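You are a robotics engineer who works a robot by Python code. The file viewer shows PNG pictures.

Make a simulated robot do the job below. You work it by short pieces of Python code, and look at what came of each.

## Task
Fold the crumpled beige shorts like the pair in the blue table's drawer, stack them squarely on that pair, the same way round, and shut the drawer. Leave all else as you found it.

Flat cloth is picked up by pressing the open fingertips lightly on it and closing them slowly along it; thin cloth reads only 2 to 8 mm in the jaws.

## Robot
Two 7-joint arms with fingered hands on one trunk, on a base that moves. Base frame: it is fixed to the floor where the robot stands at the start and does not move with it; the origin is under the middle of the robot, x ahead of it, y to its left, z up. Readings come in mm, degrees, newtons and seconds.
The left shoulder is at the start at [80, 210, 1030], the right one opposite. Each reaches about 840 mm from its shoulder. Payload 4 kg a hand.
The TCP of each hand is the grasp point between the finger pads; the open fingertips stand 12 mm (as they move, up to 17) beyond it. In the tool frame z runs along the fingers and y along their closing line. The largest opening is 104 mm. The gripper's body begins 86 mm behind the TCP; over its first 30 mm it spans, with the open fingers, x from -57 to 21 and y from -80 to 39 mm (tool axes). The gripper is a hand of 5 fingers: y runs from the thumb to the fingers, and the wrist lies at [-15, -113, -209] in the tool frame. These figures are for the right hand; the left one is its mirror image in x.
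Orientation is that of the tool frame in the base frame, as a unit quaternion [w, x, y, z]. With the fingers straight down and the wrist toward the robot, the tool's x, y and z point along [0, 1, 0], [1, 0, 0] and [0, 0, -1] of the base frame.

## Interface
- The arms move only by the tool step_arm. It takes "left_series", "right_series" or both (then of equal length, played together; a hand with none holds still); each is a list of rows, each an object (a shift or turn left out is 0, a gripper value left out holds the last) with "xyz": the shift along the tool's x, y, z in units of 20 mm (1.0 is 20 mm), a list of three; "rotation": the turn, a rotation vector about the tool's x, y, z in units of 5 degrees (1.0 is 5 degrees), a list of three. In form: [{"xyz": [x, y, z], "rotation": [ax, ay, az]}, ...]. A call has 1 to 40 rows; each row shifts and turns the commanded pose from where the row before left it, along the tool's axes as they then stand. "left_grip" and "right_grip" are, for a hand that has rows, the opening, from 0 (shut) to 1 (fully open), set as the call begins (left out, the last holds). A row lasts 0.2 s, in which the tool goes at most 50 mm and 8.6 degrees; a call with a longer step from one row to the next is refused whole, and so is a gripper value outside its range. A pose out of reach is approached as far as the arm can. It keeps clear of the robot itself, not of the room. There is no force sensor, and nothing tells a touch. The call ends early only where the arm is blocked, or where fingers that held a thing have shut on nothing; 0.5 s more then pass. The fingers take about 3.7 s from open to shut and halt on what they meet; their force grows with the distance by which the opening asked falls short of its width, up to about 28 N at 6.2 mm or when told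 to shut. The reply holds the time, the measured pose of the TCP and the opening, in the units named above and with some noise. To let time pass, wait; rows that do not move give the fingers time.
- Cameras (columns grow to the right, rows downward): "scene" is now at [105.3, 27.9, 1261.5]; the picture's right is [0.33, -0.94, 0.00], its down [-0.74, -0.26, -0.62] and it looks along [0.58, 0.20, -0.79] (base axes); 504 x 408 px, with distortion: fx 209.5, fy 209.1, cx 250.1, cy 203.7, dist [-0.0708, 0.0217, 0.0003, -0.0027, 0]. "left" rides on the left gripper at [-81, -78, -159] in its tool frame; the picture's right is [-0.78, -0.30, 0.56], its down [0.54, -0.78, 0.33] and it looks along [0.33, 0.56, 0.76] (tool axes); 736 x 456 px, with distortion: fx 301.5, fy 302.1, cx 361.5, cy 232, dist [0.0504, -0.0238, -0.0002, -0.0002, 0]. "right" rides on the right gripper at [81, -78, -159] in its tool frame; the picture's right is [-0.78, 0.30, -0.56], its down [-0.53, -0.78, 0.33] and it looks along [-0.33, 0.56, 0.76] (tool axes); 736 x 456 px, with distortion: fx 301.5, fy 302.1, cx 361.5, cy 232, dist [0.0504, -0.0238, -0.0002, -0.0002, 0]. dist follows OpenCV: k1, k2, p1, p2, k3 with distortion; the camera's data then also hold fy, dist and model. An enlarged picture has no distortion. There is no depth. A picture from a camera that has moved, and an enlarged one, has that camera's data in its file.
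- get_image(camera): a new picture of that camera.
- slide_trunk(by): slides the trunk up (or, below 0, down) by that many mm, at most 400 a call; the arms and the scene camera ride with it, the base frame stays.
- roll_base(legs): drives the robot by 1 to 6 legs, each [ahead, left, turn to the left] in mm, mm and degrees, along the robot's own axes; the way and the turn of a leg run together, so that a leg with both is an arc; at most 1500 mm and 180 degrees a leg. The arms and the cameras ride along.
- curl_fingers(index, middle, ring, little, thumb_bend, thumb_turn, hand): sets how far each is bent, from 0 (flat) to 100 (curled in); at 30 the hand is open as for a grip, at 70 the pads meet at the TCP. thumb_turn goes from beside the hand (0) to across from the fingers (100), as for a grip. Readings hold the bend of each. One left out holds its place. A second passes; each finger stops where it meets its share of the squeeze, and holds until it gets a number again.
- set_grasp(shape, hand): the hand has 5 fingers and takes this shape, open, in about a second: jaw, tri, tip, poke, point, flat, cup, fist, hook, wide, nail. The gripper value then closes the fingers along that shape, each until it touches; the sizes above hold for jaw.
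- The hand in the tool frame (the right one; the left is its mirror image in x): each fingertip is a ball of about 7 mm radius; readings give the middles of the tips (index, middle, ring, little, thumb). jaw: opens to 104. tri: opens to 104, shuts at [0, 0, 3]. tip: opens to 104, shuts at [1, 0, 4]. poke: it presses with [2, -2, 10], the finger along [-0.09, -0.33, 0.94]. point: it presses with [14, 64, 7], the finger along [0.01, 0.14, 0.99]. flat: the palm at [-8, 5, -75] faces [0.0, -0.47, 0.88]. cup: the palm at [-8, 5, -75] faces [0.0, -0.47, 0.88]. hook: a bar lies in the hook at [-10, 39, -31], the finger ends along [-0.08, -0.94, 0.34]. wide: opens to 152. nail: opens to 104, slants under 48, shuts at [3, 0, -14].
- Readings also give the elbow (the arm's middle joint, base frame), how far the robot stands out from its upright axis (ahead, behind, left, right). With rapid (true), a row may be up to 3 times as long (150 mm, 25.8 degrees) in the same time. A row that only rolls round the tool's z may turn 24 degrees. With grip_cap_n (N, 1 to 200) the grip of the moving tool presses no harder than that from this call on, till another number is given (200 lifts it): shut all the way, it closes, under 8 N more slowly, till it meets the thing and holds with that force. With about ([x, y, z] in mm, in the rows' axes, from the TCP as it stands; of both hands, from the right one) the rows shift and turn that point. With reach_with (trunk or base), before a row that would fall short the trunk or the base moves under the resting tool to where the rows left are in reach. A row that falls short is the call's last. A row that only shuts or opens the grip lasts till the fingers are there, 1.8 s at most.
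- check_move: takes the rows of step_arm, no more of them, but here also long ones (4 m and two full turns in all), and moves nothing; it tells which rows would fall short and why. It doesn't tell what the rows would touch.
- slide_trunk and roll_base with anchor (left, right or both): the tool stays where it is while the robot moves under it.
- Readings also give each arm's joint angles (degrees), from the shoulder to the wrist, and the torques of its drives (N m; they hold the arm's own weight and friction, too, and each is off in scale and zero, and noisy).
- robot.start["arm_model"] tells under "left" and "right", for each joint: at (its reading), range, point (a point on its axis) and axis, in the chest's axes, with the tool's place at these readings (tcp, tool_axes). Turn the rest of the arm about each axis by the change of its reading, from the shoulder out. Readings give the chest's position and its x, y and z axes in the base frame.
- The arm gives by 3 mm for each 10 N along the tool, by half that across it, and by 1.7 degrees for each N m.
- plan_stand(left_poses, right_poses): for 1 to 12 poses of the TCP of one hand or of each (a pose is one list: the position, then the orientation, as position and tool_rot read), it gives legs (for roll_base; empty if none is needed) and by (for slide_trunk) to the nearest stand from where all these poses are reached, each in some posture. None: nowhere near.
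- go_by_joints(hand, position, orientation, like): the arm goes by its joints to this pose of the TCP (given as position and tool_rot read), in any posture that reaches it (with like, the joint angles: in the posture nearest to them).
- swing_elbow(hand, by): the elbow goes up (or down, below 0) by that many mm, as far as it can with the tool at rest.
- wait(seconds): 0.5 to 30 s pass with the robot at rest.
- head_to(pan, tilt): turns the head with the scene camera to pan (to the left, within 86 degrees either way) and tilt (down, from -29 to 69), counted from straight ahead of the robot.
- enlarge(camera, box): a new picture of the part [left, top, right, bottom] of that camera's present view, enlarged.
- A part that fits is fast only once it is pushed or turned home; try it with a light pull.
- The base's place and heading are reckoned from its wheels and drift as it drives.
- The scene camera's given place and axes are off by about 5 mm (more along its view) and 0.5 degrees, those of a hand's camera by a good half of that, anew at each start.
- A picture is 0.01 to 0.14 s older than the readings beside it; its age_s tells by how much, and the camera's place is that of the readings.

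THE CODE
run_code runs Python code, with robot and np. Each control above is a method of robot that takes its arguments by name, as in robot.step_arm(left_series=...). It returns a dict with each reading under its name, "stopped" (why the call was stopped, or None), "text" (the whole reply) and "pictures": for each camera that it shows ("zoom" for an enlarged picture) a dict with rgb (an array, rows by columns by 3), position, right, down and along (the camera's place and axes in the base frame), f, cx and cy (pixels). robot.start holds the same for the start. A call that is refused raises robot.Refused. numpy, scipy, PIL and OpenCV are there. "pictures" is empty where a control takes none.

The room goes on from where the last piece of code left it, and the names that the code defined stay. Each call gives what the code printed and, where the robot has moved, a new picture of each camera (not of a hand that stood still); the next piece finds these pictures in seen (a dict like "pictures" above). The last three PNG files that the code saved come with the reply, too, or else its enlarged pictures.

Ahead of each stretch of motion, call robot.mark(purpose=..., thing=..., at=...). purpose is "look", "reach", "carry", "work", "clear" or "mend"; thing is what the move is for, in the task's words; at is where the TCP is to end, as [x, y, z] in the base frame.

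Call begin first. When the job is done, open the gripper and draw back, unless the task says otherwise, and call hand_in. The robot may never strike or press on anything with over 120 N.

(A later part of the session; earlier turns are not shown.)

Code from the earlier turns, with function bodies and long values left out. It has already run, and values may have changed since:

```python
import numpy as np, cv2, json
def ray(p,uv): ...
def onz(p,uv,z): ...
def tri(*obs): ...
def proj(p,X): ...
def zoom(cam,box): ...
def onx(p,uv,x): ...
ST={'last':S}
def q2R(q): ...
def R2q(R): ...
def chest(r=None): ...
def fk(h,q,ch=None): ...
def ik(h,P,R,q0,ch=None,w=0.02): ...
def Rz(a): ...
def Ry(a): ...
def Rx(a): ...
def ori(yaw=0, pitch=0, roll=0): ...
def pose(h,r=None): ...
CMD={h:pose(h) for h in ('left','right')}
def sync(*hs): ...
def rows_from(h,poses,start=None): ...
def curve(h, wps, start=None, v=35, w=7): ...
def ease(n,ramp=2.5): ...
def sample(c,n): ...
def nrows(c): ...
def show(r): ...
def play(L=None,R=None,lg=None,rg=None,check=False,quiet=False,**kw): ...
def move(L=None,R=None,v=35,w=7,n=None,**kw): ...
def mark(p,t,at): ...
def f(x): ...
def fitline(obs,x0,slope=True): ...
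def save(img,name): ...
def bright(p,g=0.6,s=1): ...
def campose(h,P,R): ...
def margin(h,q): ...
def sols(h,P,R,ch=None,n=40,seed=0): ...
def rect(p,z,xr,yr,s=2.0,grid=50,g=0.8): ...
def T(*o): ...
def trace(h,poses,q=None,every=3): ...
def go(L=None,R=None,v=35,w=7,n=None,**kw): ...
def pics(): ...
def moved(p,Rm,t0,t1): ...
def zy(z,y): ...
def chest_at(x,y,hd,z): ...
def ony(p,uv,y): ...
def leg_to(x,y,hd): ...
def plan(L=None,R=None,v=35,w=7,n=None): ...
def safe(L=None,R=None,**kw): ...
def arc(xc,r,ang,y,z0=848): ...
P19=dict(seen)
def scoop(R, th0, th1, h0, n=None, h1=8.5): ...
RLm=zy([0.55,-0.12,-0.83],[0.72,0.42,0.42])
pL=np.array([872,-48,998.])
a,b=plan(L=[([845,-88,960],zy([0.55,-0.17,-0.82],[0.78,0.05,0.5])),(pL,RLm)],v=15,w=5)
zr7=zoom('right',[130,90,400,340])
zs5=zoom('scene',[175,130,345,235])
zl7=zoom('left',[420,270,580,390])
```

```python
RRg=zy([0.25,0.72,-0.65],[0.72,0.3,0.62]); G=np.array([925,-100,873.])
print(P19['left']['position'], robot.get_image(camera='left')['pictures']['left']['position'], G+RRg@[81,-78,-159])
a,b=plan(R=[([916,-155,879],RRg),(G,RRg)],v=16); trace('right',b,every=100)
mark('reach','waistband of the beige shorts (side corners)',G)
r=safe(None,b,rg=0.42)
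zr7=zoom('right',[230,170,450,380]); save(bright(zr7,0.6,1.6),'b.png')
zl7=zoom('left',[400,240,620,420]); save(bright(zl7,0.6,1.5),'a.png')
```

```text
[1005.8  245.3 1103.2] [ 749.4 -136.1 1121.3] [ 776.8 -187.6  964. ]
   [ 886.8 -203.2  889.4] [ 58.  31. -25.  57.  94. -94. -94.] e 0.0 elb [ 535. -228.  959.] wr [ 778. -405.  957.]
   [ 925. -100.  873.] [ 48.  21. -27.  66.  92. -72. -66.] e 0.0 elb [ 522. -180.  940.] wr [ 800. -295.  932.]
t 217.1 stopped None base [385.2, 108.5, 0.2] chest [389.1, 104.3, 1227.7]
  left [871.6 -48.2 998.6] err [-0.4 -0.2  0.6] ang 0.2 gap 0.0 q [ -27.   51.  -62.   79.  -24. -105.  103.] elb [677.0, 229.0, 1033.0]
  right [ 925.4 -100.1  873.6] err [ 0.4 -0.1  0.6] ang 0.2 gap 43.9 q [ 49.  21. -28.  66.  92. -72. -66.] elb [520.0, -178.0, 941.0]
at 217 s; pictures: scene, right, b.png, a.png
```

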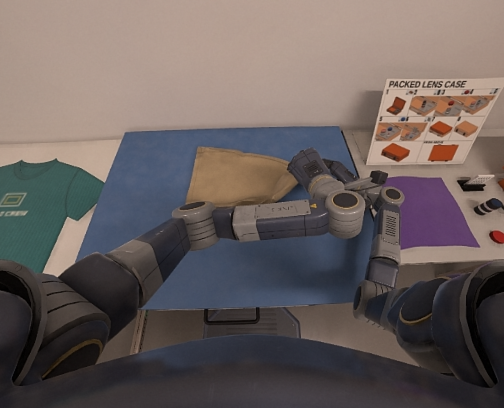

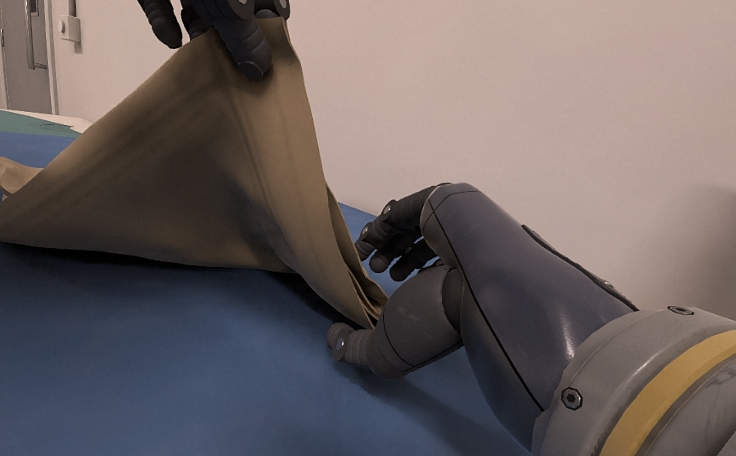

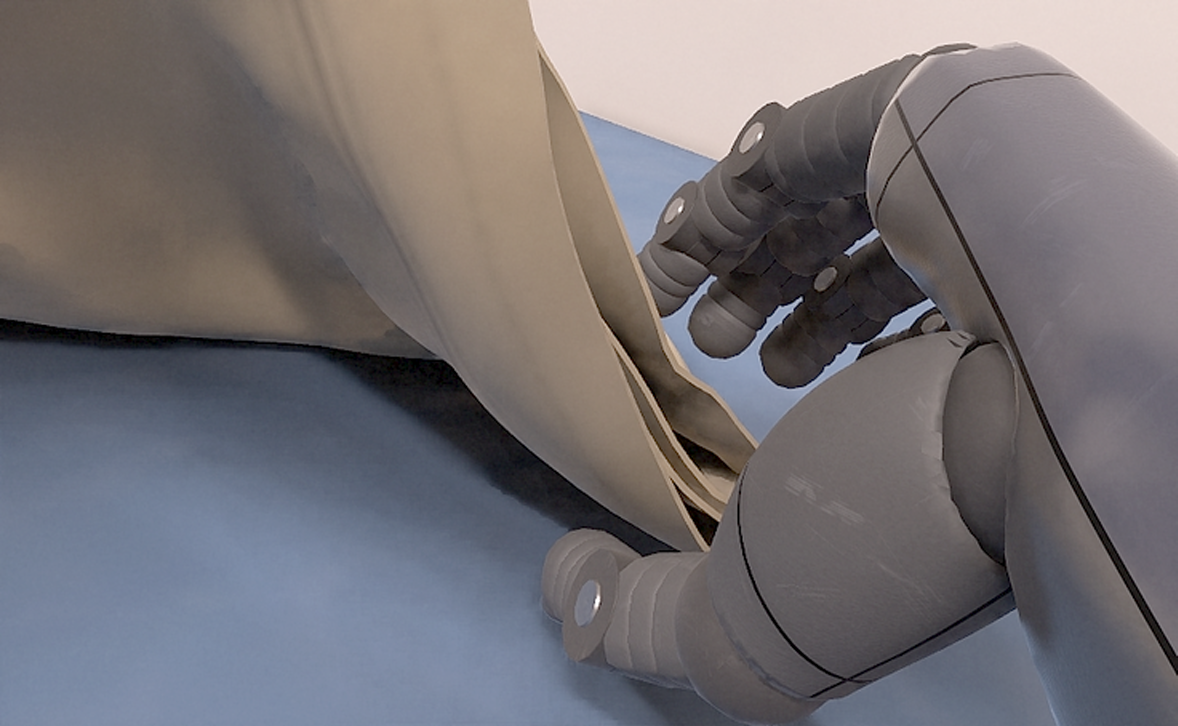

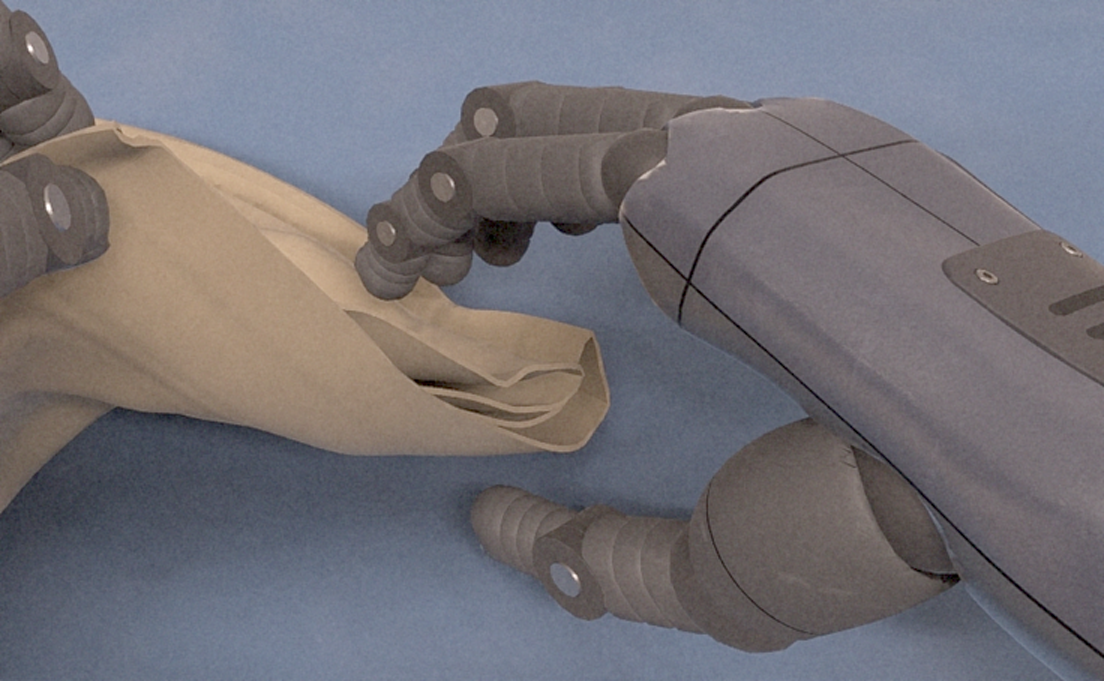

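```python
r=play(R=[CMD['right']]*7,rg=0); print(r['right_fingertips'],r['right_bend'])
zr7=zoom('right',[230,170,450,380]); save(bright(zr7,0.6,1.6),'b.png')
zl7=zoom('left',[400,240,620,420]); save(bright(zl7,0.6,1.5),'a.png')
WL=[([835,10,1035],zy([0.65,-0.15,-0.75],[0.6,0.6,0.4])),([812,140,1092],zy([0.78,-0.25,-0.55],[0.42,0.88,0.18])),([810,260,995],zy([0.8,-0.3,-0.5],[0.3,0.95,-0.1])),([810,368,895],zy([0.8,-0.35,-0.48],[0.2,0.93,-0.3]))]
WR=[([950,-20,990],zy([0.38,0.45,-0.8],[0.4,0.7,0.58])),([952,140,1092],zy([0.45,0.05,-0.89],[0.15,0.98,0.12])),([952,260,995],zy([0.45,-0.25,-0.85],[0.1,0.96,-0.22])),([952,368,875],zy([0.45,-0.42,-0.78],[0.05,0.88,-0.45]))]
for bx,by,hd in [(389,104,0),(389,104,15),(380,104,28),(389,170,15)]:
    ch=chest_at(bx,by,hd,1227); print('base',bx,by,hd)
    for h,W in (('left',WL),('right',WR)):
        q=np.array(ST['last'][h+'_joint angles'])
        for P,R in [CMD[h]]+W:
            q,e=ik(h,np.array(P,float),R,q,ch); print('  ',h[0],np.array(P).round(0),q.round(0),round(e),fk(h,q,ch)[2][3].round(0))
```

```text
t 220.7 stopped None base [385.2, 108.5, 0.2] chest [389.0, 104.3, 1227.7]
  left [871.6 -48.3 998.4] err [-0.4 -0.3  0.4] ang 0.1 gap 0.0 q [ -27.   51.  -62.   79.  -24. -105.  103.] elb [677.0, 229.0, 1033.0]
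  right [ 925.4 -100.4  873.9] err [ 0.4 -0.4  0.9] ang 0.2 gap 0.0 q [ 49.  21. -28.  66.  92. -73. -66.] elb [520.0, -178.0, 941.0]
[[5.7, 4.8, 4.4], [-12.5, 2.3, 3.9], [-29.2, -0.3, -0.5], [-42.8, 1.8, -11.1], [0.0, -11.2, 4.6]] [68.0, 71.0, 72.0, 72.0, 69.0, 100.0]
base 389 104 0
   l [872. -48. 998.] [ -26.   51.  -62.   79.  -24. -105.  103.] 0 [ 679.  228. 1032.]
   l [ 835   10 1035] [ -29.   39.  -52.   95.  -45. -113.  102.] 0 [632. 241. 987.]
   l [ 812  140 1092] [ -18.   24.  -48.  122.  -59. -113.  107.] 0 [576. 294. 948.]
   l [810 260 995] [ -8. -16. -24. 132. -52. -73. 120.] 0 [371. 335. 944.]
   l [810 368 895] [ -4. -27.   8. 123. -16. -43. 112.] 0 [313. 321. 970.]
   r [ 925. -100.  873.] [ 48.  21. -28.  66.  92. -72. -66.] 0 [ 522. -181.  941.]
   r [950 -20 990] [ 39.  31. -35.  88.  78. -68. -61.] 0 [ 567. -204.  960.]
   r [ 952  140 1092] [ 11.  63. -45.  87.  55. -77. -38.] 0 [ 720. -173. 1078.]
   r [952 260 995] [-14.  70. -57.  60.  42. -73. -34.] 0 [ 741.  -57. 1113.]
   r [952 368 875] [-48.  76. -57.   4.  44. -53. -46.] 23 [ 674.   95. 1146.]
base 389 104 15
   l [872. -48. 998.] [-41.  57. -61.  68. -20. -96. 104.] 0 [ 638.  233. 1054.]
   l [ 835   10 1035] [ -36.   51.  -62.   85.  -28. -110.  111.] 0 [ 629.  262. 1031.]
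   l [ 812  140 1092] [ -21.   36.  -57.  113.  -43. -113.  115.] 0 [581. 326. 980.]
   l [810 260 995] [ -5.  -2. -39. 123. -46. -75. 118.] 0 [381. 334. 929.]
   l [810 368 895] [  5. -15. -14. 115. -18. -47. 104.] 0 [320. 298. 942.]
   r [ 925. -100.  873.] [ 66.  14. -18.  72.  86. -84. -66.] 0 [ 550. -128.  932.]
   r [950 -20 990] [ 57.  22. -26.  97.  75. -79. -63.] 0 [ 583. -149.  941.]
   r [ 952  140 1092] [ 28.  54. -38. 101.  51. -87. -37.] 0 [ 746. -144. 1040.]
   r [952 260 995] [  5.  61. -52.  78.  35. -83. -31.] 0 [ 774.  -51. 1070.]
   r [952 368 875] [-25.  68. -55.  28.  33. -65. -35.] 0 [ 740.   85. 1106.]
base 380 104 28
   l [872. -48. 998.] [-54.  61. -61.  57. -16. -86. 104.] 0 [ 591.  228. 1075.]
   l [ 835   10 1035] [ -47.   55.  -61.   76.  -24. -101.  111.] 0 [ 585.  265. 1048.]
   l [ 812  140 1092] [ -29.   43.  -57.  105.  -34. -106.  120.] 0 [ 549.  339. 1002.]
   l [810 260 995] [ -7.  12. -50. 113. -37. -78. 122.] 0 [394. 358. 932.]
   l [810 368 895] [  8.  -2. -33. 105. -18. -51. 108.] 0 [323. 318. 928.]
   r [ 925. -100.  873.] [ 80.  14. -10.  72.  84. -92. -67.] 0 [579. -91. 931.]
   r [950 -20 990] [ 71.  19. -17. 100.  76. -88. -66.] 0 [ 601. -102.  936.]
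   r [ 952  140 1092] [ 43.  49. -33. 109.  51. -94. -39.] 0 [ 754. -112. 1017.]
   r [952 260 995] [ 22.  54. -49.  89.  31. -90. -32.] 0 [ 783.  -35. 1039.]
   r [952 368 875] [ -4.  60. -54.  49.  27. -74. -31.] 0 [ 773.   73. 1067.]
base 389 170 15
   l [872. -48. 998.] [-55.  64. -58.  48. -17. -92. 109.] 0 [ 624.  236. 1085.]
   l [ 835   10 1035] [ -48.   57.  -59.   69.  -25. -108.  116.] 0 [ 627.  270. 1058.]
   l [ 812  140 1092] [ -39.   39.  -46.  101.  -48. -113.  118.] 0 [580. 332. 987.]
   l [810 260 995] [-24.   7. -36. 115. -51. -88. 129.] 0 [434. 400. 928.]
   l [810 368 895] [-13. -13. -15. 114. -35. -55. 126.] 0 [325. 394. 939.]
   r [ 925. -100.  873.] [ 72.  23. -19.  62.  89. -89. -69.] 0 [ 570. -102.  944.]
   r [950 -20 990] [ 64.  27. -25.  91.  81. -86. -68.] 0 [ 590. -109.  950.]
   r [ 952  140 1092] [ 39.  53. -38. 104.  58. -90. -43.] 0 [ 725. -118. 1034.]
   r [952 260 995] [ 17.  57. -54.  88.  37. -86. -34.] 0 [ 764.  -38. 1054.]
   r [952 368 875] [ -9.  61. -60.  51.  32. -72. -33.] 0 [ 761.   77. 1073.]
at 221 s; pictures: scene, right, b.png, a.png
```

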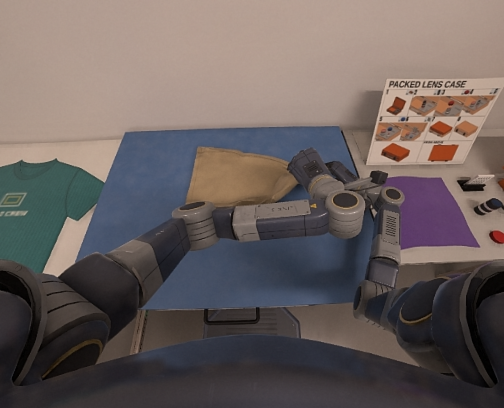

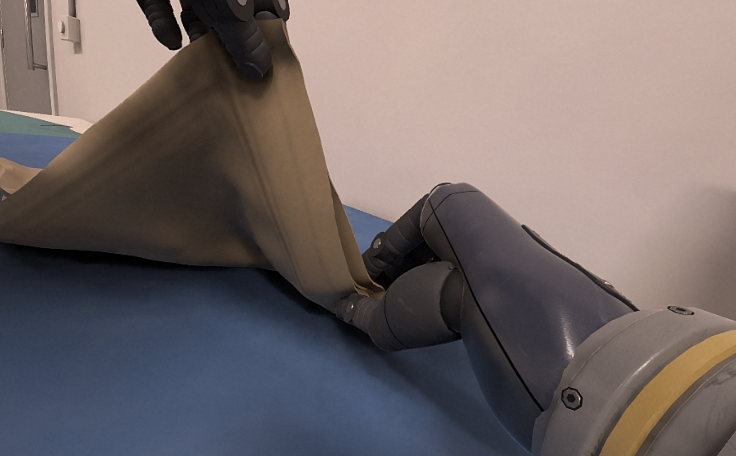

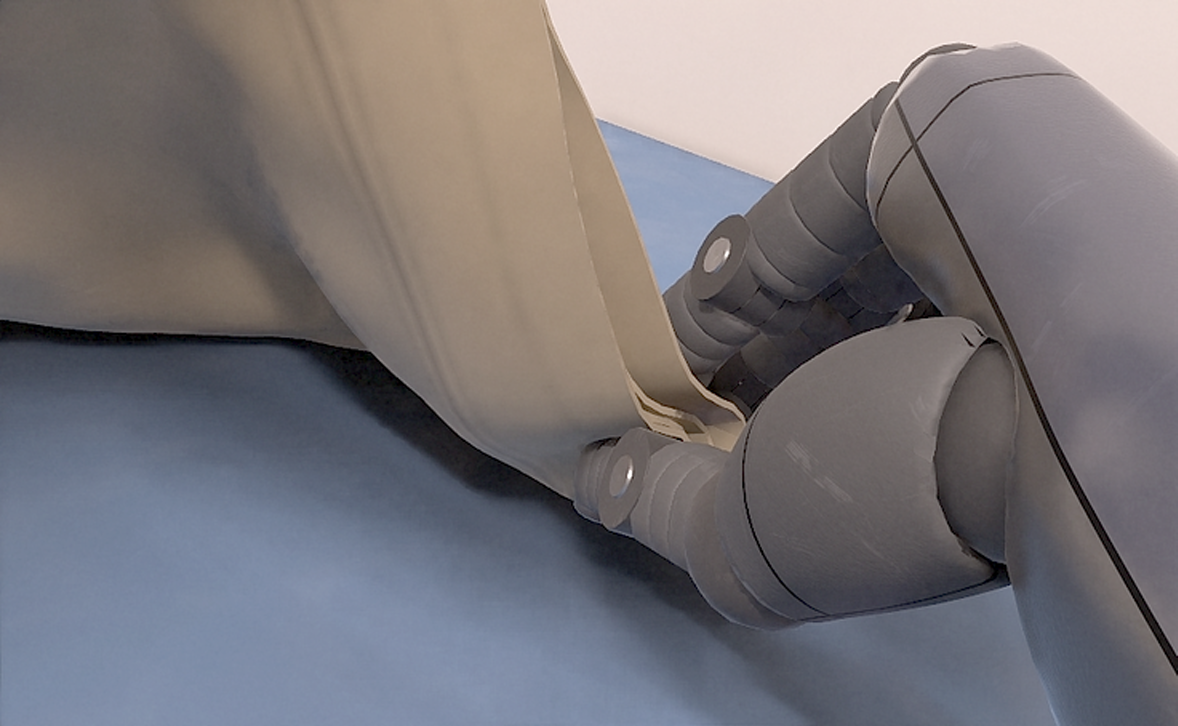

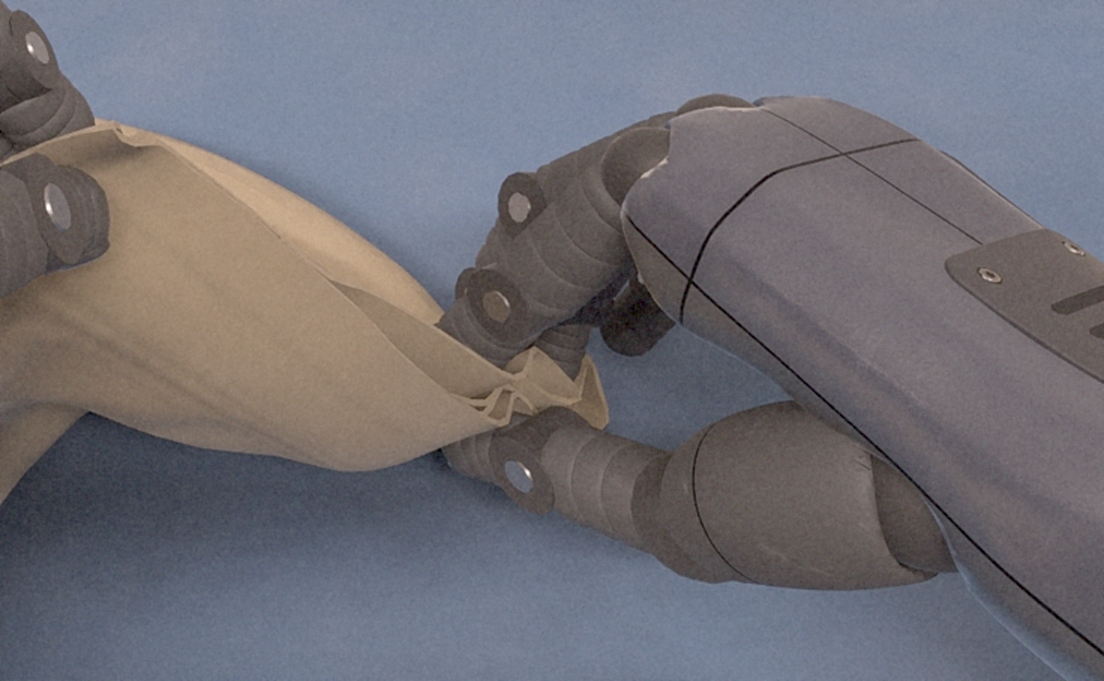

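```python
mark('work','beige shorts (fold the waist over)',[952,368,875])
cl,cr=CMD['left'],CMD['right']
r=robot.roll_base(legs=[leg_to(376,112,26)],anchor='both'); ST['last']=r; show(r); sync()
r=robot.head_to(pan=-20,tilt=60); ST['last']=r
a,b=plan(L=WL,R=WR,v=20,w=6)
print(len(a),[int(np.linalg.norm(x[0]-y[0])) for x,y in zip(a,b)])
play(a,b,check=True)
```

```text
t 224.9 stopped None base [378.9, 108.6, 26.4] chest [380.2, 108.1, 1227.1]
  left [872.8 -46.3 998.2] err [0.8 1.7 0.2] ang 0.3 gap 0.0 q [-53.  61. -61.  56. -16. -88. 105.] elb [595.0, 232.0, 1075.0]
  right [926.8 -97.9 873.7] err [1.8 2.1 0.7] ang 0.3 gap 0.0 q [ 80.  15. -13.  72.  85. -91. -67.] elb [574.0, -95.0, 933.0]
36 [143, 139, 133, 129, 127, 126, 126, 126, 127, 127, 128, 130, 131, 133, 135, 136, 138, 139, 140, 140, 141, 141, 141, 141, 141, 141, 142, 142, 142, 142, 142, 142, 142, 143, 143, 143]
left hand would fall short: row 5 (row 5: the arm would meet the other arm; short by 8.0 mm and 1.0 degrees; another posture of the arm reaches the last pose; with reach_with the robot looks for a place from which the rows are in reach)
left fingertips at the last pose, as now bent (base frame): [[818.0, 373.0, 895.0], [810.0, 367.0, 884.0], [795.0, 364.0, 871.0], [776.0, 368.0, 865.0], [812.0, 359.0, 897.0]]
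right fingertips at the last pose, as now bent (base frame): [[949.0, 369.0, 867.0], [965.0, 371.0, 877.0], [977.0, 373.0, 887.0], [985.0, 382.0, 902.0], [953.0, 357.0, 878.0]]
at 226 s; pictures: scene
```

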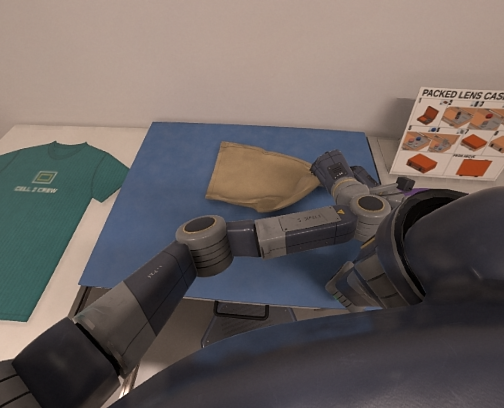

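```python
WL=[([832,-22,1005],zy([0.68,-0.15,-0.72],[0.62,0.55,0.45])),([815,35,1050],zy([0.74,-0.2,-0.64],[0.54,0.72,0.36])),([811,140,1092],zy([0.78,-0.25,-0.55],[0.42,0.88,0.18])),([810,260,995],zy([0.8,-0.3,-0.5],[0.3,0.95,-0.1])),([810,368,897],zy([0.8,-0.35,-0.48],[0.2,0.93,-0.3]))]
WR=[([946,-68,935],zy([0.08,0.7,-0.7],[0.5,0.58,0.64])),([953,25,1040],zy([0.1,0.42,-0.9],[0.28,0.85,0.44])),([953,140,1092],zy([0.2,0.05,-0.97],[0.15,0.98,0.08])),([952,260,995],zy([0.35,-0.25,-0.9],[0.1,0.96,-0.22])),([952,368,877],zy([0.45,-0.42,-0.78],[0.05,0.88,-0.45]))]
a,b=plan(L=WL,R=WR,v=20,w=6)
print(len(a),[int(np.linalg.norm(x[0]-y[0])) for x,y in zip(a,b)])
print([int(np.linalg.norm(x[0]+x[1]@[-81,-78,-159]-y[0]-y[1]@[81,-78,-159])) for x,y in zip(a,b)])
play(a,b,check=True)
```

```text
36 [143, 141, 140, 141, 141, 139, 138, 137, 137, 137, 138, 138, 139, 139, 140, 140, 141, 141, 142, 142, 142, 142, 142, 142, 142, 142, 142, 142, 142, 142, 142, 142, 142, 143, 143, 143]
[166, 164, 166, 172, 177, 173, 169, 165, 163, 160, 159, 157, 154, 152, 150, 148, 146, 143, 140, 136, 132, 129, 126, 123, 120, 117, 115, 113, 112, 111, 111, 111, 111, 111, 112, 112]
left hand would fall short: row 3 (row 3: the arm would meet the other arm; short by 13.0 mm and 3.0 degrees; another posture of the arm reaches the last pose; with reach_with the robot looks for a place from which the rows are in reach)
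left fingertips at the last pose, as now bent (base frame): [[818.0, 372.0, 897.0], [810.0, 367.0, 885.0], [795.0, 363.0, 873.0], [777.0, 367.0, 866.0], [812.0, 358.0, 899.0]]
right fingertips at the last pose, as now bent (base frame): [[949.0, 369.0, 869.0], [966.0, 370.0, 878.0], [977.0, 373.0, 889.0], [985.0, 382.0, 904.0], [953.0, 357.0, 880.0]]
at 226 s; pictures: scene
```

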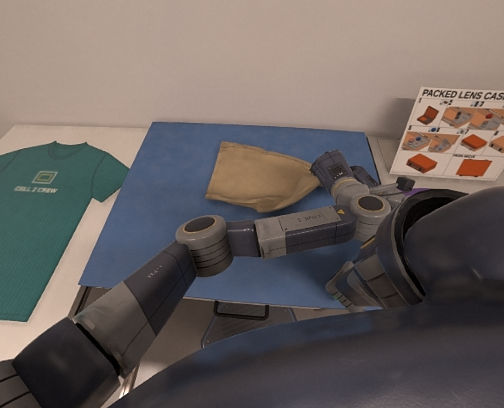

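```python
WL=[([862,5,1022],zy([0.58,-0.2,-0.79],[0.7,0.47,0.42])),([832,75,1065],zy([0.7,-0.27,-0.66],[0.58,0.72,0.32])),([813,145,1090],zy([0.78,-0.27,-0.55],[0.42,0.88,0.18])),([810,260,995],zy([0.8,-0.3,-0.5],[0.3,0.95,-0.1])),([810,368,897],zy([0.8,-0.35,-0.48],[0.2,0.93,-0.3]))]
WR=[([942,-55,925],zy([0.15,0.68,-0.72],[0.55,0.53,0.62])),([955,35,1020],zy([0.12,0.42,-0.9],[0.28,0.85,0.44])),([954,135,1088],zy([0.2,0.05,-0.97],[0.15,0.98,0.08])),([952,260,995],zy([0.3,-0.22,-0.92],[0.1,0.96,-0.22])),([952,368,877],zy([0.4,-0.36,-0.84],[0.05,0.9,-0.4]))]
a,b=plan(L=WL,R=WR,v=20,w=6)
print(len(a),[int(np.linalg.norm(x[0]-y[0])) for x,y in zip(a,b)])
print([int(np.linalg.norm(x[0]+x[1]@[-81,-78,-159]-y[0]-y[1]@[81,-78,-159])) for x,y in zip(a,b)])
play(a,b,check=True)
```

```text
35 [144, 143, 141, 140, 138, 137, 136, 136, 136, 136, 137, 136, 136, 137, 138, 139, 140, 141, 141, 141, 141, 142, 142, 142, 142, 142, 142, 142, 142, 142, 142, 142, 143, 143, 143]
[168, 169, 172, 177, 179, 176, 174, 173, 172, 171, 170, 165, 160, 155, 151, 148, 145, 142, 139, 136, 133, 130, 128, 125, 123, 121, 119, 118, 116, 116, 115, 115, 115, 116, 116]
every row is in reach
left fingertips at the last pose, as now bent (base frame): [[819.0, 373.0, 897.0], [811.0, 367.0, 886.0], [795.0, 363.0, 873.0], [777.0, 368.0, 867.0], [812.0, 358.0, 899.0]]
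right fingertips at the last pose, as now bent (base frame): [[949.0, 369.0, 869.0], [966.0, 370.0, 877.0], [978.0, 371.0, 887.0], [987.0, 379.0, 903.0], [953.0, 357.0, 878.0]]
at 226 s; pictures: scene
```

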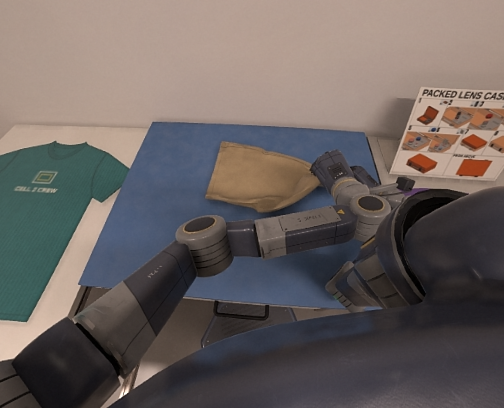

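```python
r=go(L=WL[:3],R=WR[:3],v=20,w=6)
zs5=zoom('scene',[170,70,350,235]); save(bright(zs5,0.7,2.2),'a.png')
```

```text
t 230.4 stopped None base [378.9, 108.6, 26.4] chest [380.8, 109.1, 1227.5]
  left [ 813.5  144.6 1090.3] err [ 0.5 -0.4  0.3] ang 0.2 gap 0.0 q [ -27.   43.  -58.  106.  -34. -106.  120.] elb [552.0, 348.0, 1000.0]
  right [ 954.   134.7 1087.7] err [ 0.  -0.3 -0.3] ang 0.4 gap 0.0 q [ 44.  58. -36.  96.  65. -97. -34.] elb [773.0, -130.0, 1056.0]
at 231 s; pictures: scene, right, left, a.png
```

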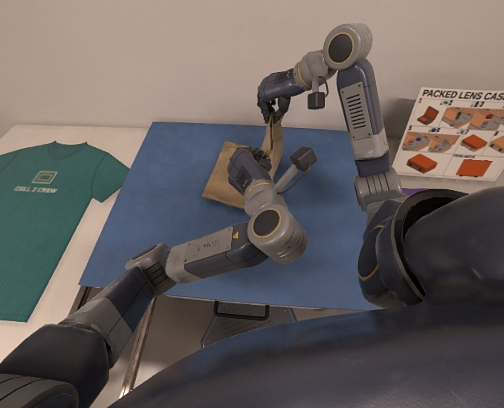

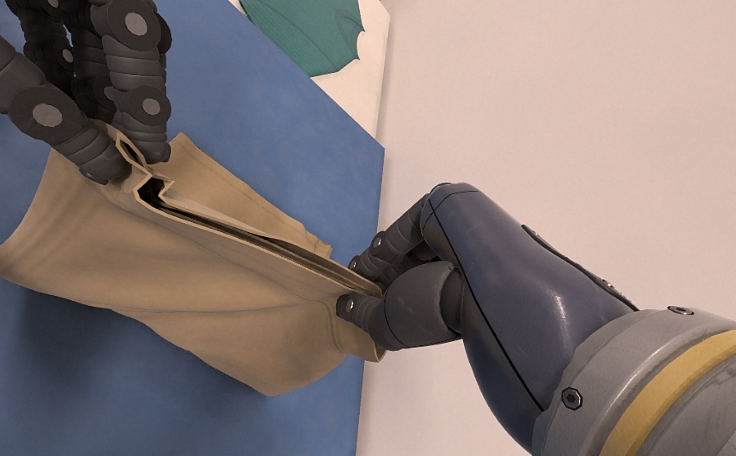

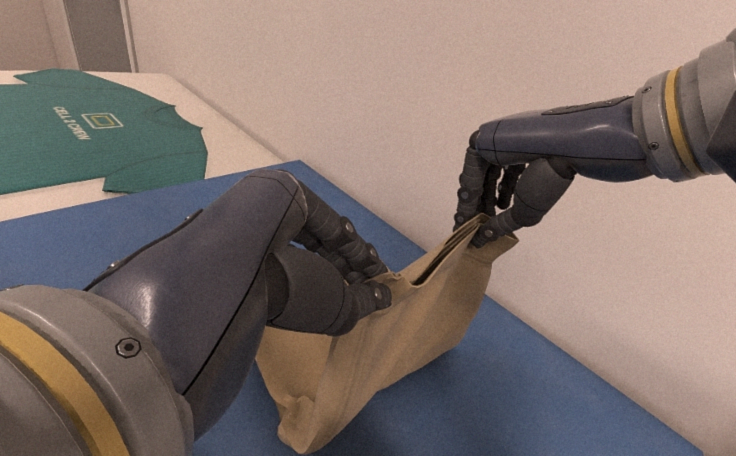

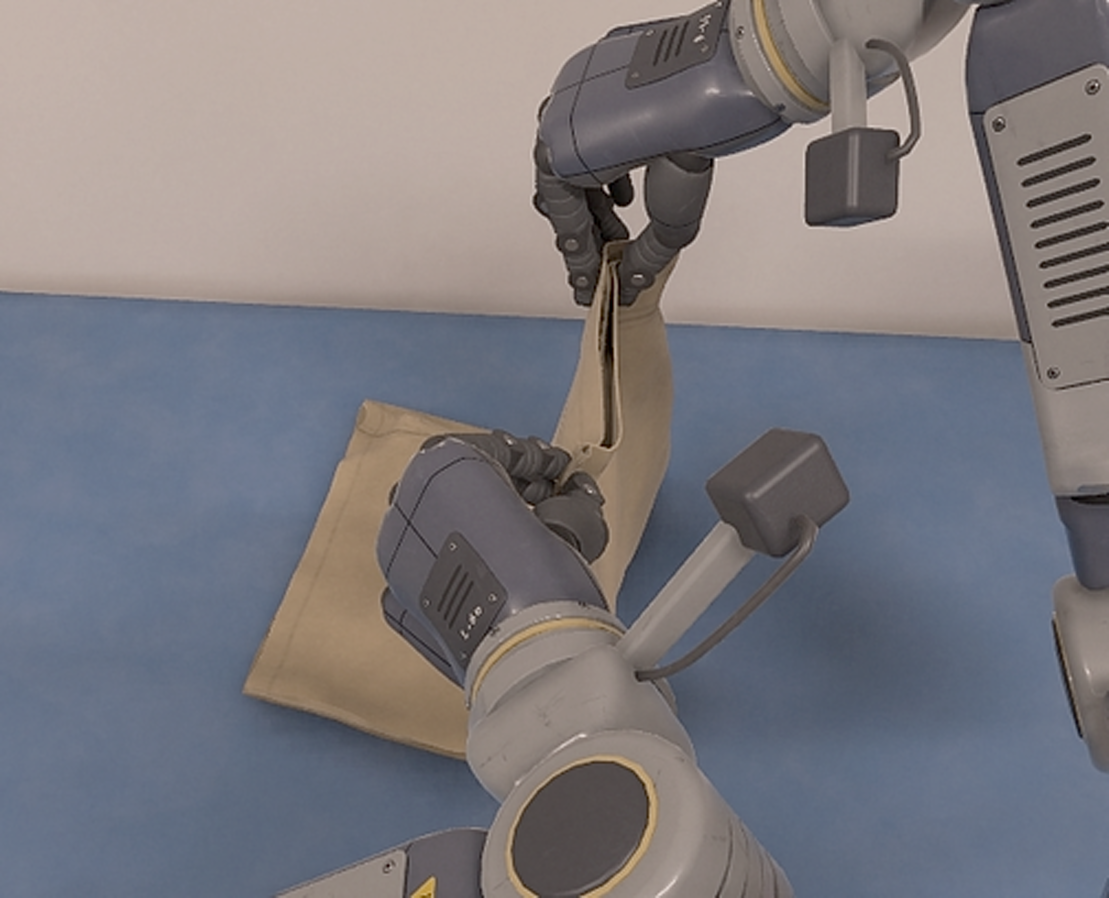

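```python
P20=pics()
Hi=onz(zs5,(245/2.2,692/2.2),848); Ho=onz(zs5,(365/2.2,403/2.2),850); print(Hi,Ho)
print(onz(P20['right'],(181,132),850),onz(P20['right'],(332,247),850),'fold far',tri((P20['right'],(268,395)),(P20['left'],(460,343))))
wl=[([812,205,1050],zy([0.8,-0.28,-0.52],[0.36,0.92,0.04])),([812,275,985],WL[3][1]),([812,366,902],WL[4][1])]
wr=[([953,203,1050],zy([0.25,-0.1,-0.96],[0.12,0.98,-0.08])),([953,275,982],WR[3][1]),([953,366,886],WR[4][1])]
r=go(L=wl,R=wr,v=18,w=6)
zs5=zoom('scene',[140,100,350,250]); save(bright(zs5,0.7,2.2),'a.png')
```

```text
[830.9 332.5 848. ] [1094.3  298.9  850. ]
[835.4 342.7 850. ] [1099.7  308.6  850. ] fold far (array([1025.5,   77.3,  895.7]), [0.1, 0.1])
t 235.1 stopped None base [378.9, 108.6, 26.4] chest [380.0, 110.7, 1227.6]
  left [812.5 366.3 901.5] err [ 0.5  0.3 -0.5] ang 0.2 gap 0.0 q [ 23.  -3. -48. 107. -21. -52. 109.] elb [325.0, 319.0, 929.0]
  right [953.  366.6 886. ] err [ 0.   0.6 -0. ] ang 0.2 gap 0.0 q [  1.  62. -61.  53.  37. -72. -29.] elb [785.0, 52.9, 1080.0]
at 235 s; pictures: scene, right, left, a.png
```

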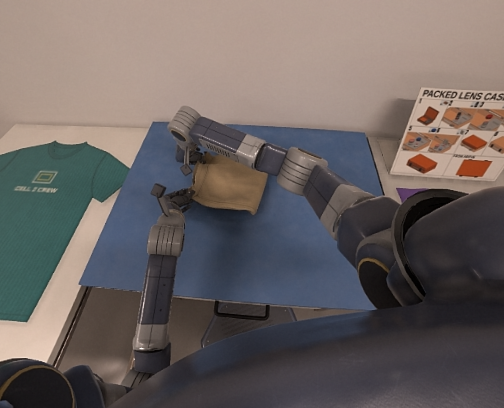

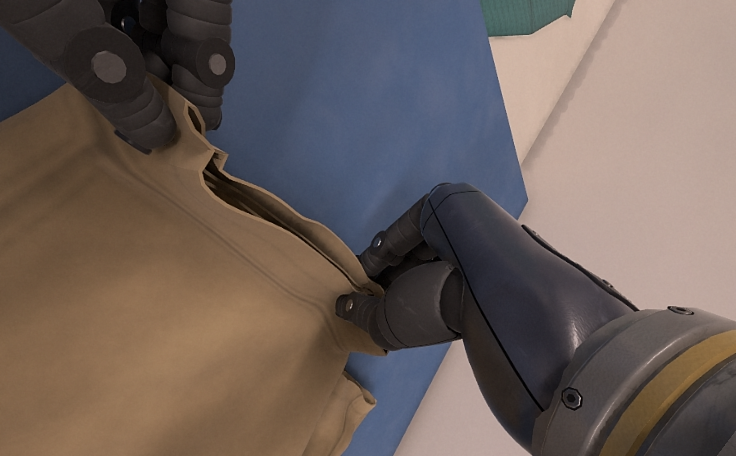

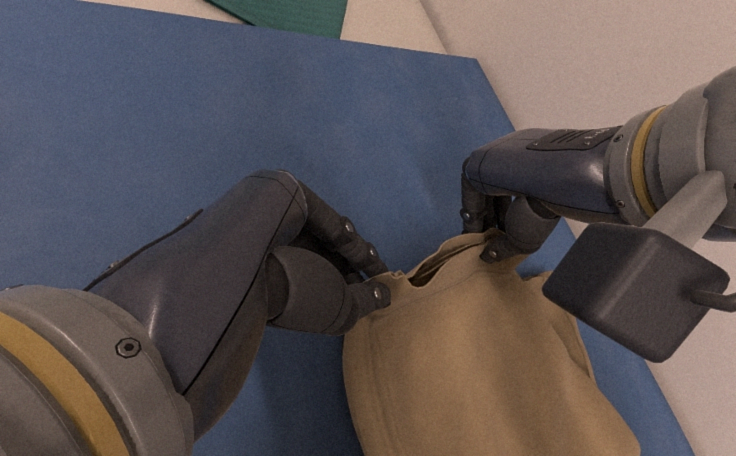

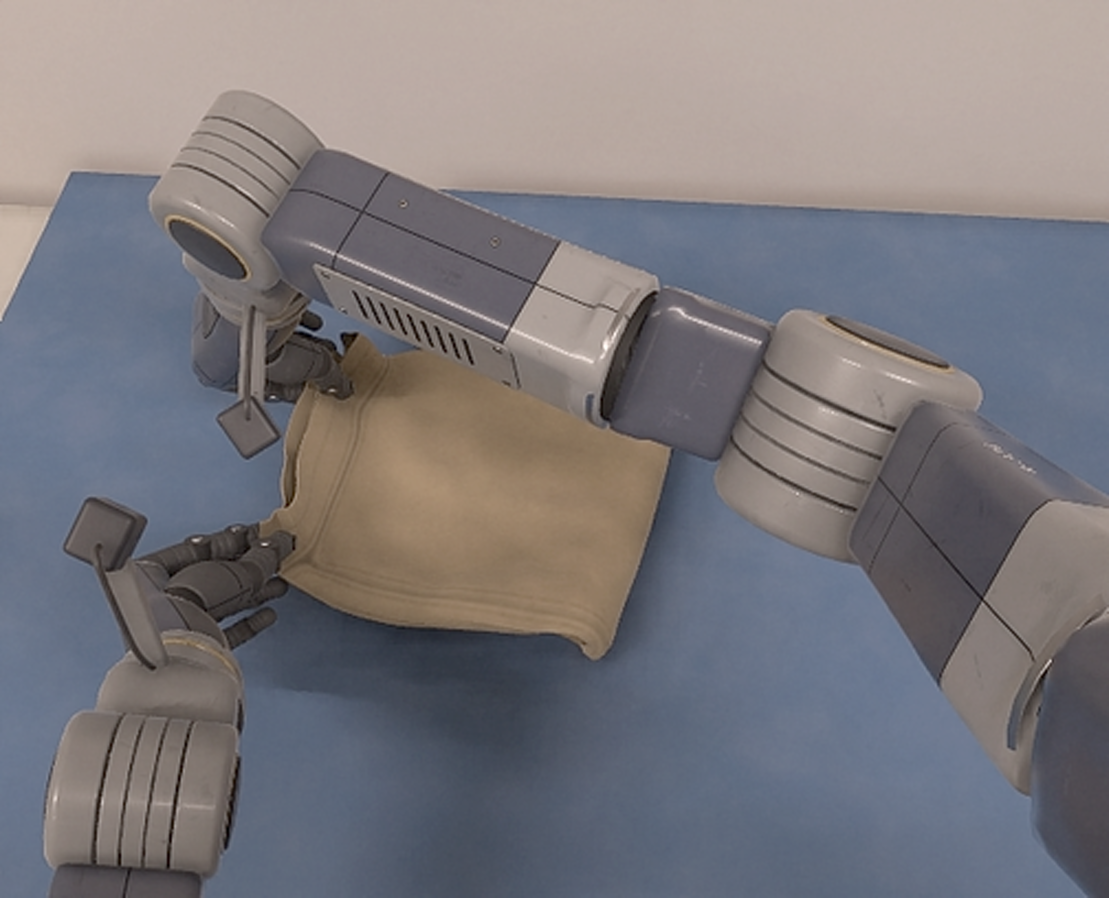

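```python
P21=pics()
a_=rect(P20['scene'],845,(480,1250),(-50,650),s=1.0,g=0.8); b_=rect(P21['scene'],845,(480,1250),(-50,650),s=1.0,g=0.8)
save(np.hstack([a_,b_]),'a.png')
save(rect(zs5,868,(720,1150),(30,460),s=2.2,g=0.8),'b.png')
print('hem outer',onz(P21['right'],(376,402),850),tri((P21['right'],(376,402)),(P21['left'],(549,272))))
print('fold far',onz(P21['left'],(640,452),865))
```

```text
hem outer [1103.3  304.1  850. ] (array([1411.3,  265.7,  673.4]), [1.4, 1.4])
fold far [1070.6  119.6  865. ]
at 235 s; pictures: a.png, b.png
```

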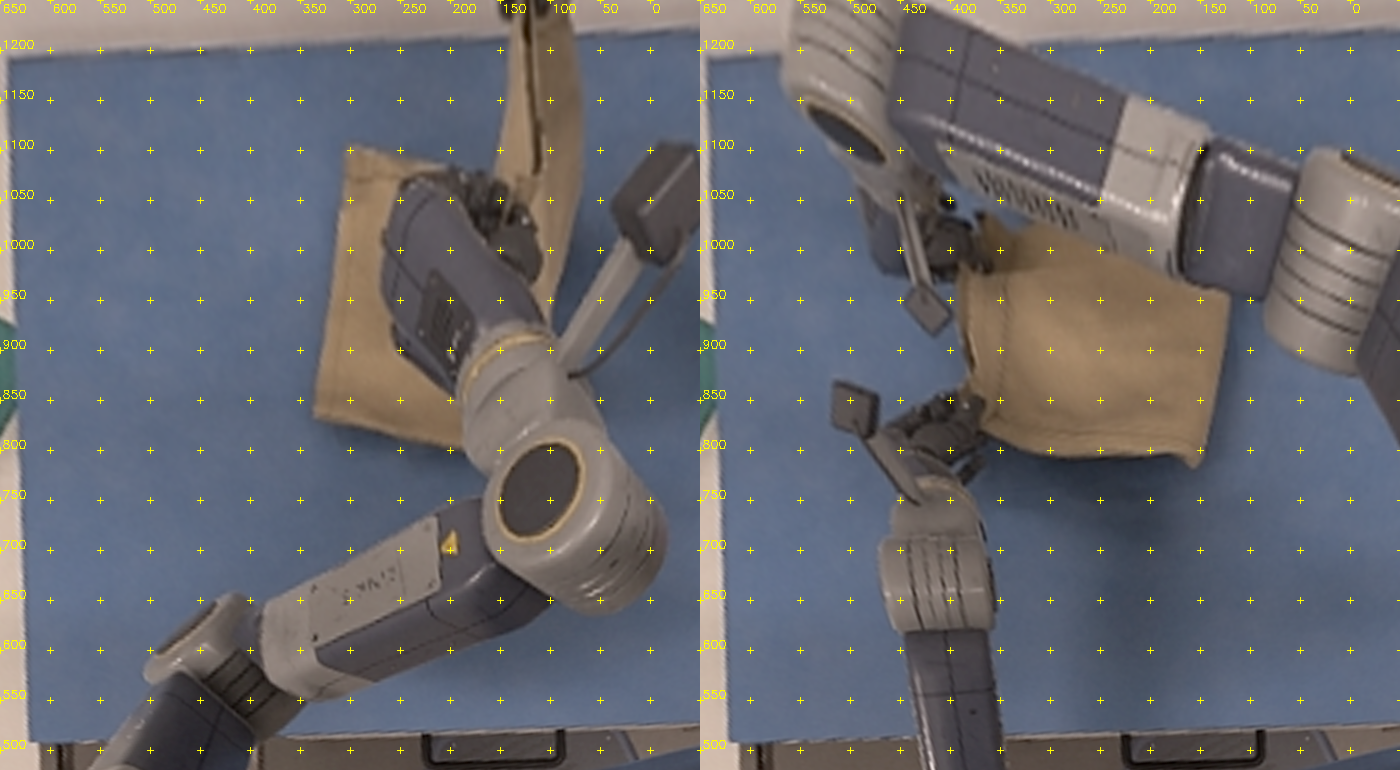

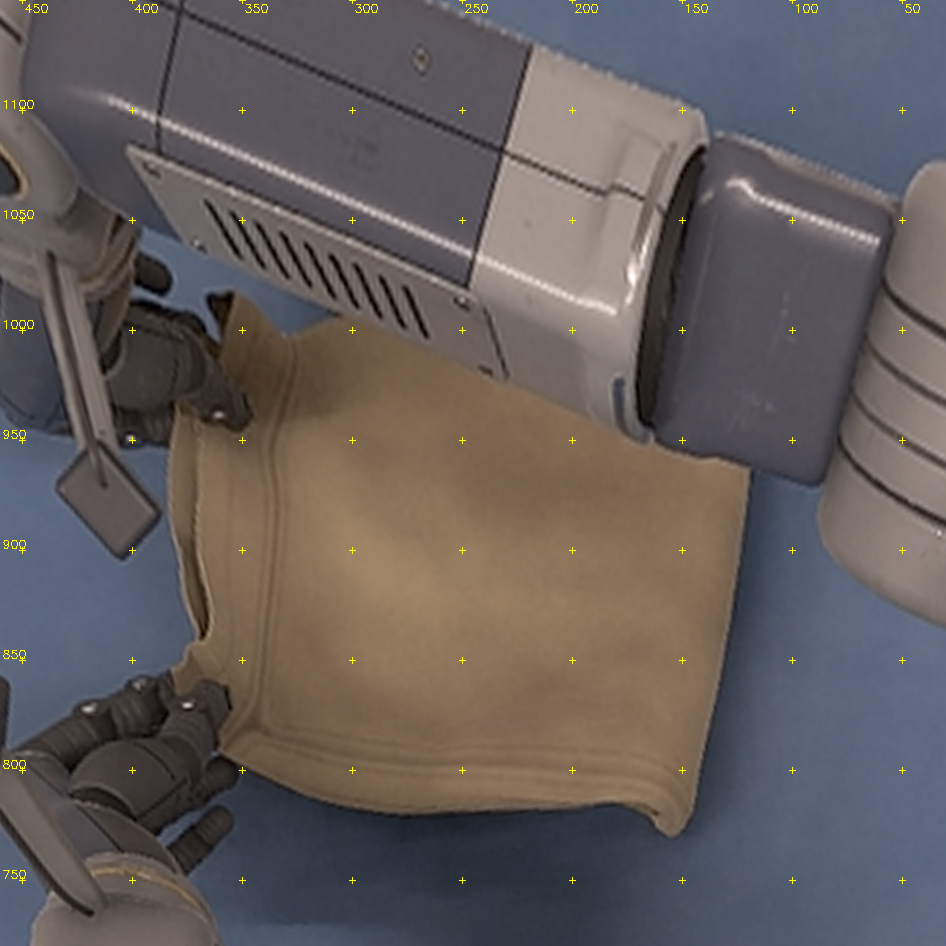

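```python
RL=CMD['left'][1]; RR=CMD['right'][1]
mark('work','beige shorts (fold the waist over)',[959,372,870])
r=go(L=[([819,387,890],RL)],R=[([959,372,871],RR)],v=10,quiet=True); print(r['left_position'],r['right_position'])
mark('clear','beige shorts',[955,420,950])
r=play([CMD['left']]*4,[CMD['right']]*4,lg=0.26,rg=0.26,quiet=True); print(r['left_finger_gap'],r['right_finger_gap'],r['left_position'],r['right_position'])
wl=[([814,412,893],RL),([795,440,912],RL),([740,465,975],zy([0.7,-0.3,-0.65],[0.6,0.72,0.3]))]
wr=[([960,396,876],RR),([955,416,900],RR),([915,400,985],zy([0.4,-0.1,-0.9],[0.35,0.92,0.05]))]
r=go(L=wl,R=wr,v=16,w=6)
zs5=zoom('scene',[140,100,350,250]); save(rect(zs5,862,(720,1150),(30,460),s=2.2,g=0.8),'b.png')
```

```text
[819.4, 387.8, 889.6] [959.0, 373.1, 870.9]
28.5 29.0 [819.1, 386.2, 889.1] [959.3, 372.9, 871.0]
t 242.4 stopped None base [378.9, 108.6, 26.4] chest [379.7, 110.9, 1226.8]
  left [739.3 465.1 974.4] err [-0.7  0.1 -0.6] ang 0.1 gap 28.3 q [ 34. -11. -20. 122.  33. -50.  12.] elb [313.0, 273.0, 935.0]
  right [915.3 400.9 984.9] err [ 0.3  0.9 -0.1] ang 0.3 gap 29.0 q [  5.  60. -59.  78.  22. -74.   6.] elb [785.0, 31.0, 1067.0]
at 242 s; pictures: scene, right, left, b.png
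```

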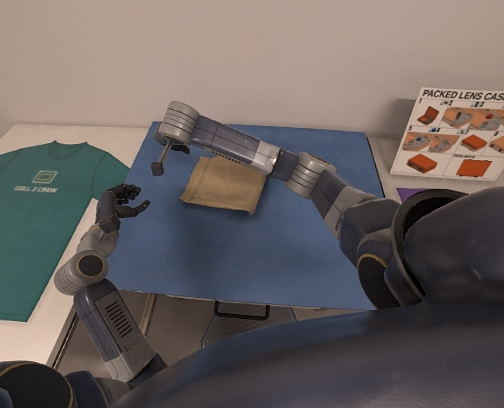

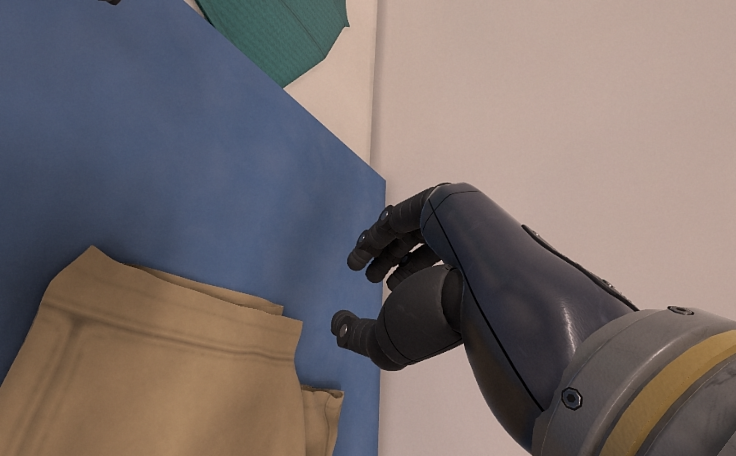

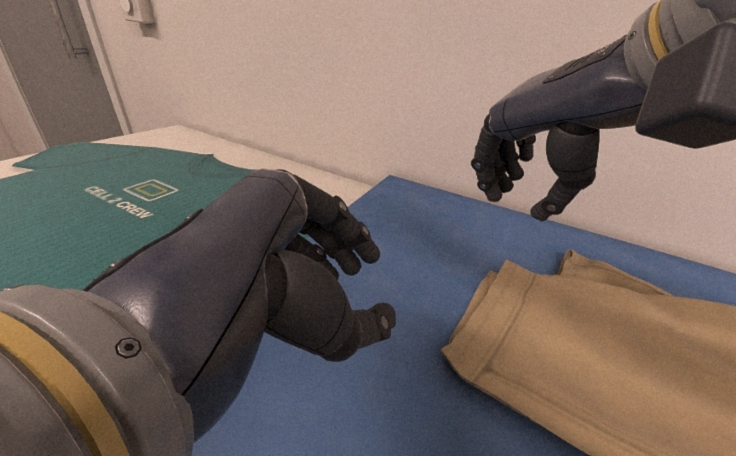

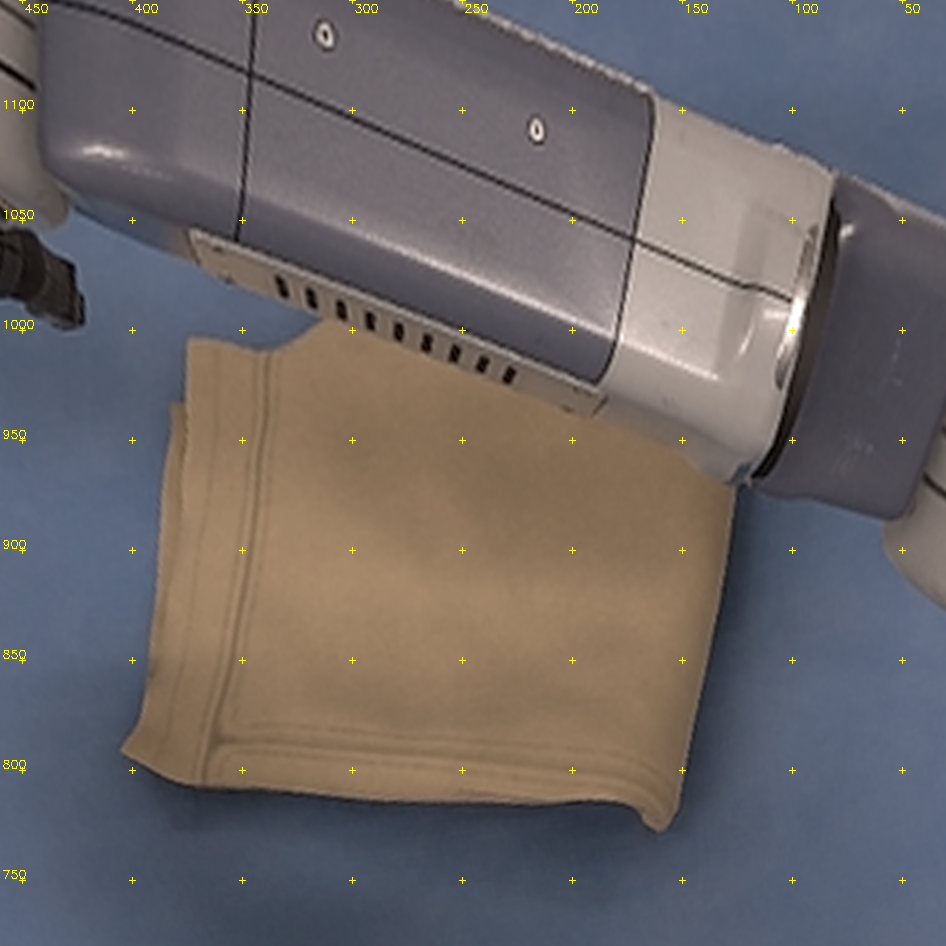

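```python
mark('reach','drawer handle',[500,160,730])
r=robot.roll_base(legs=[leg_to(10,-20,1.5)]); ST['last']=r; sync(); show(r)
r=robot.head_to(pan=15,tilt=52); ST['last']=r
P22=pics()
zs5=zoom('scene',[190,90,330,190]); save(rect(zs5,862,(720,1150),(30,460),s=2.2,g=0.8),'b.png')
zs6=zoom('scene',[150,190,350,330]); save(bright(zs6,0.7,2),'a.png')
```

```text
t 245.4 stopped None base [18.1, -14.7, 2.2] chest [20.4, -14.5, 1226.8]
  left [494.2 159.7 974. ] err [0. 0. 0.] ang 0.0 gap 28.3 q [ 34. -11. -20. 122.  33. -50.  12.] elb [27.0, 161.0, 935.0]
  right [627.8  28.7 985.1] err [0. 0. 0.] ang 0.0 gap 29.0 q [  5.  60. -59.  78.  21. -74.   6.] elb [356.0, -255.0, 1066.0]
at 247 s; pictures: scene, right, left, b.png, a.png
```

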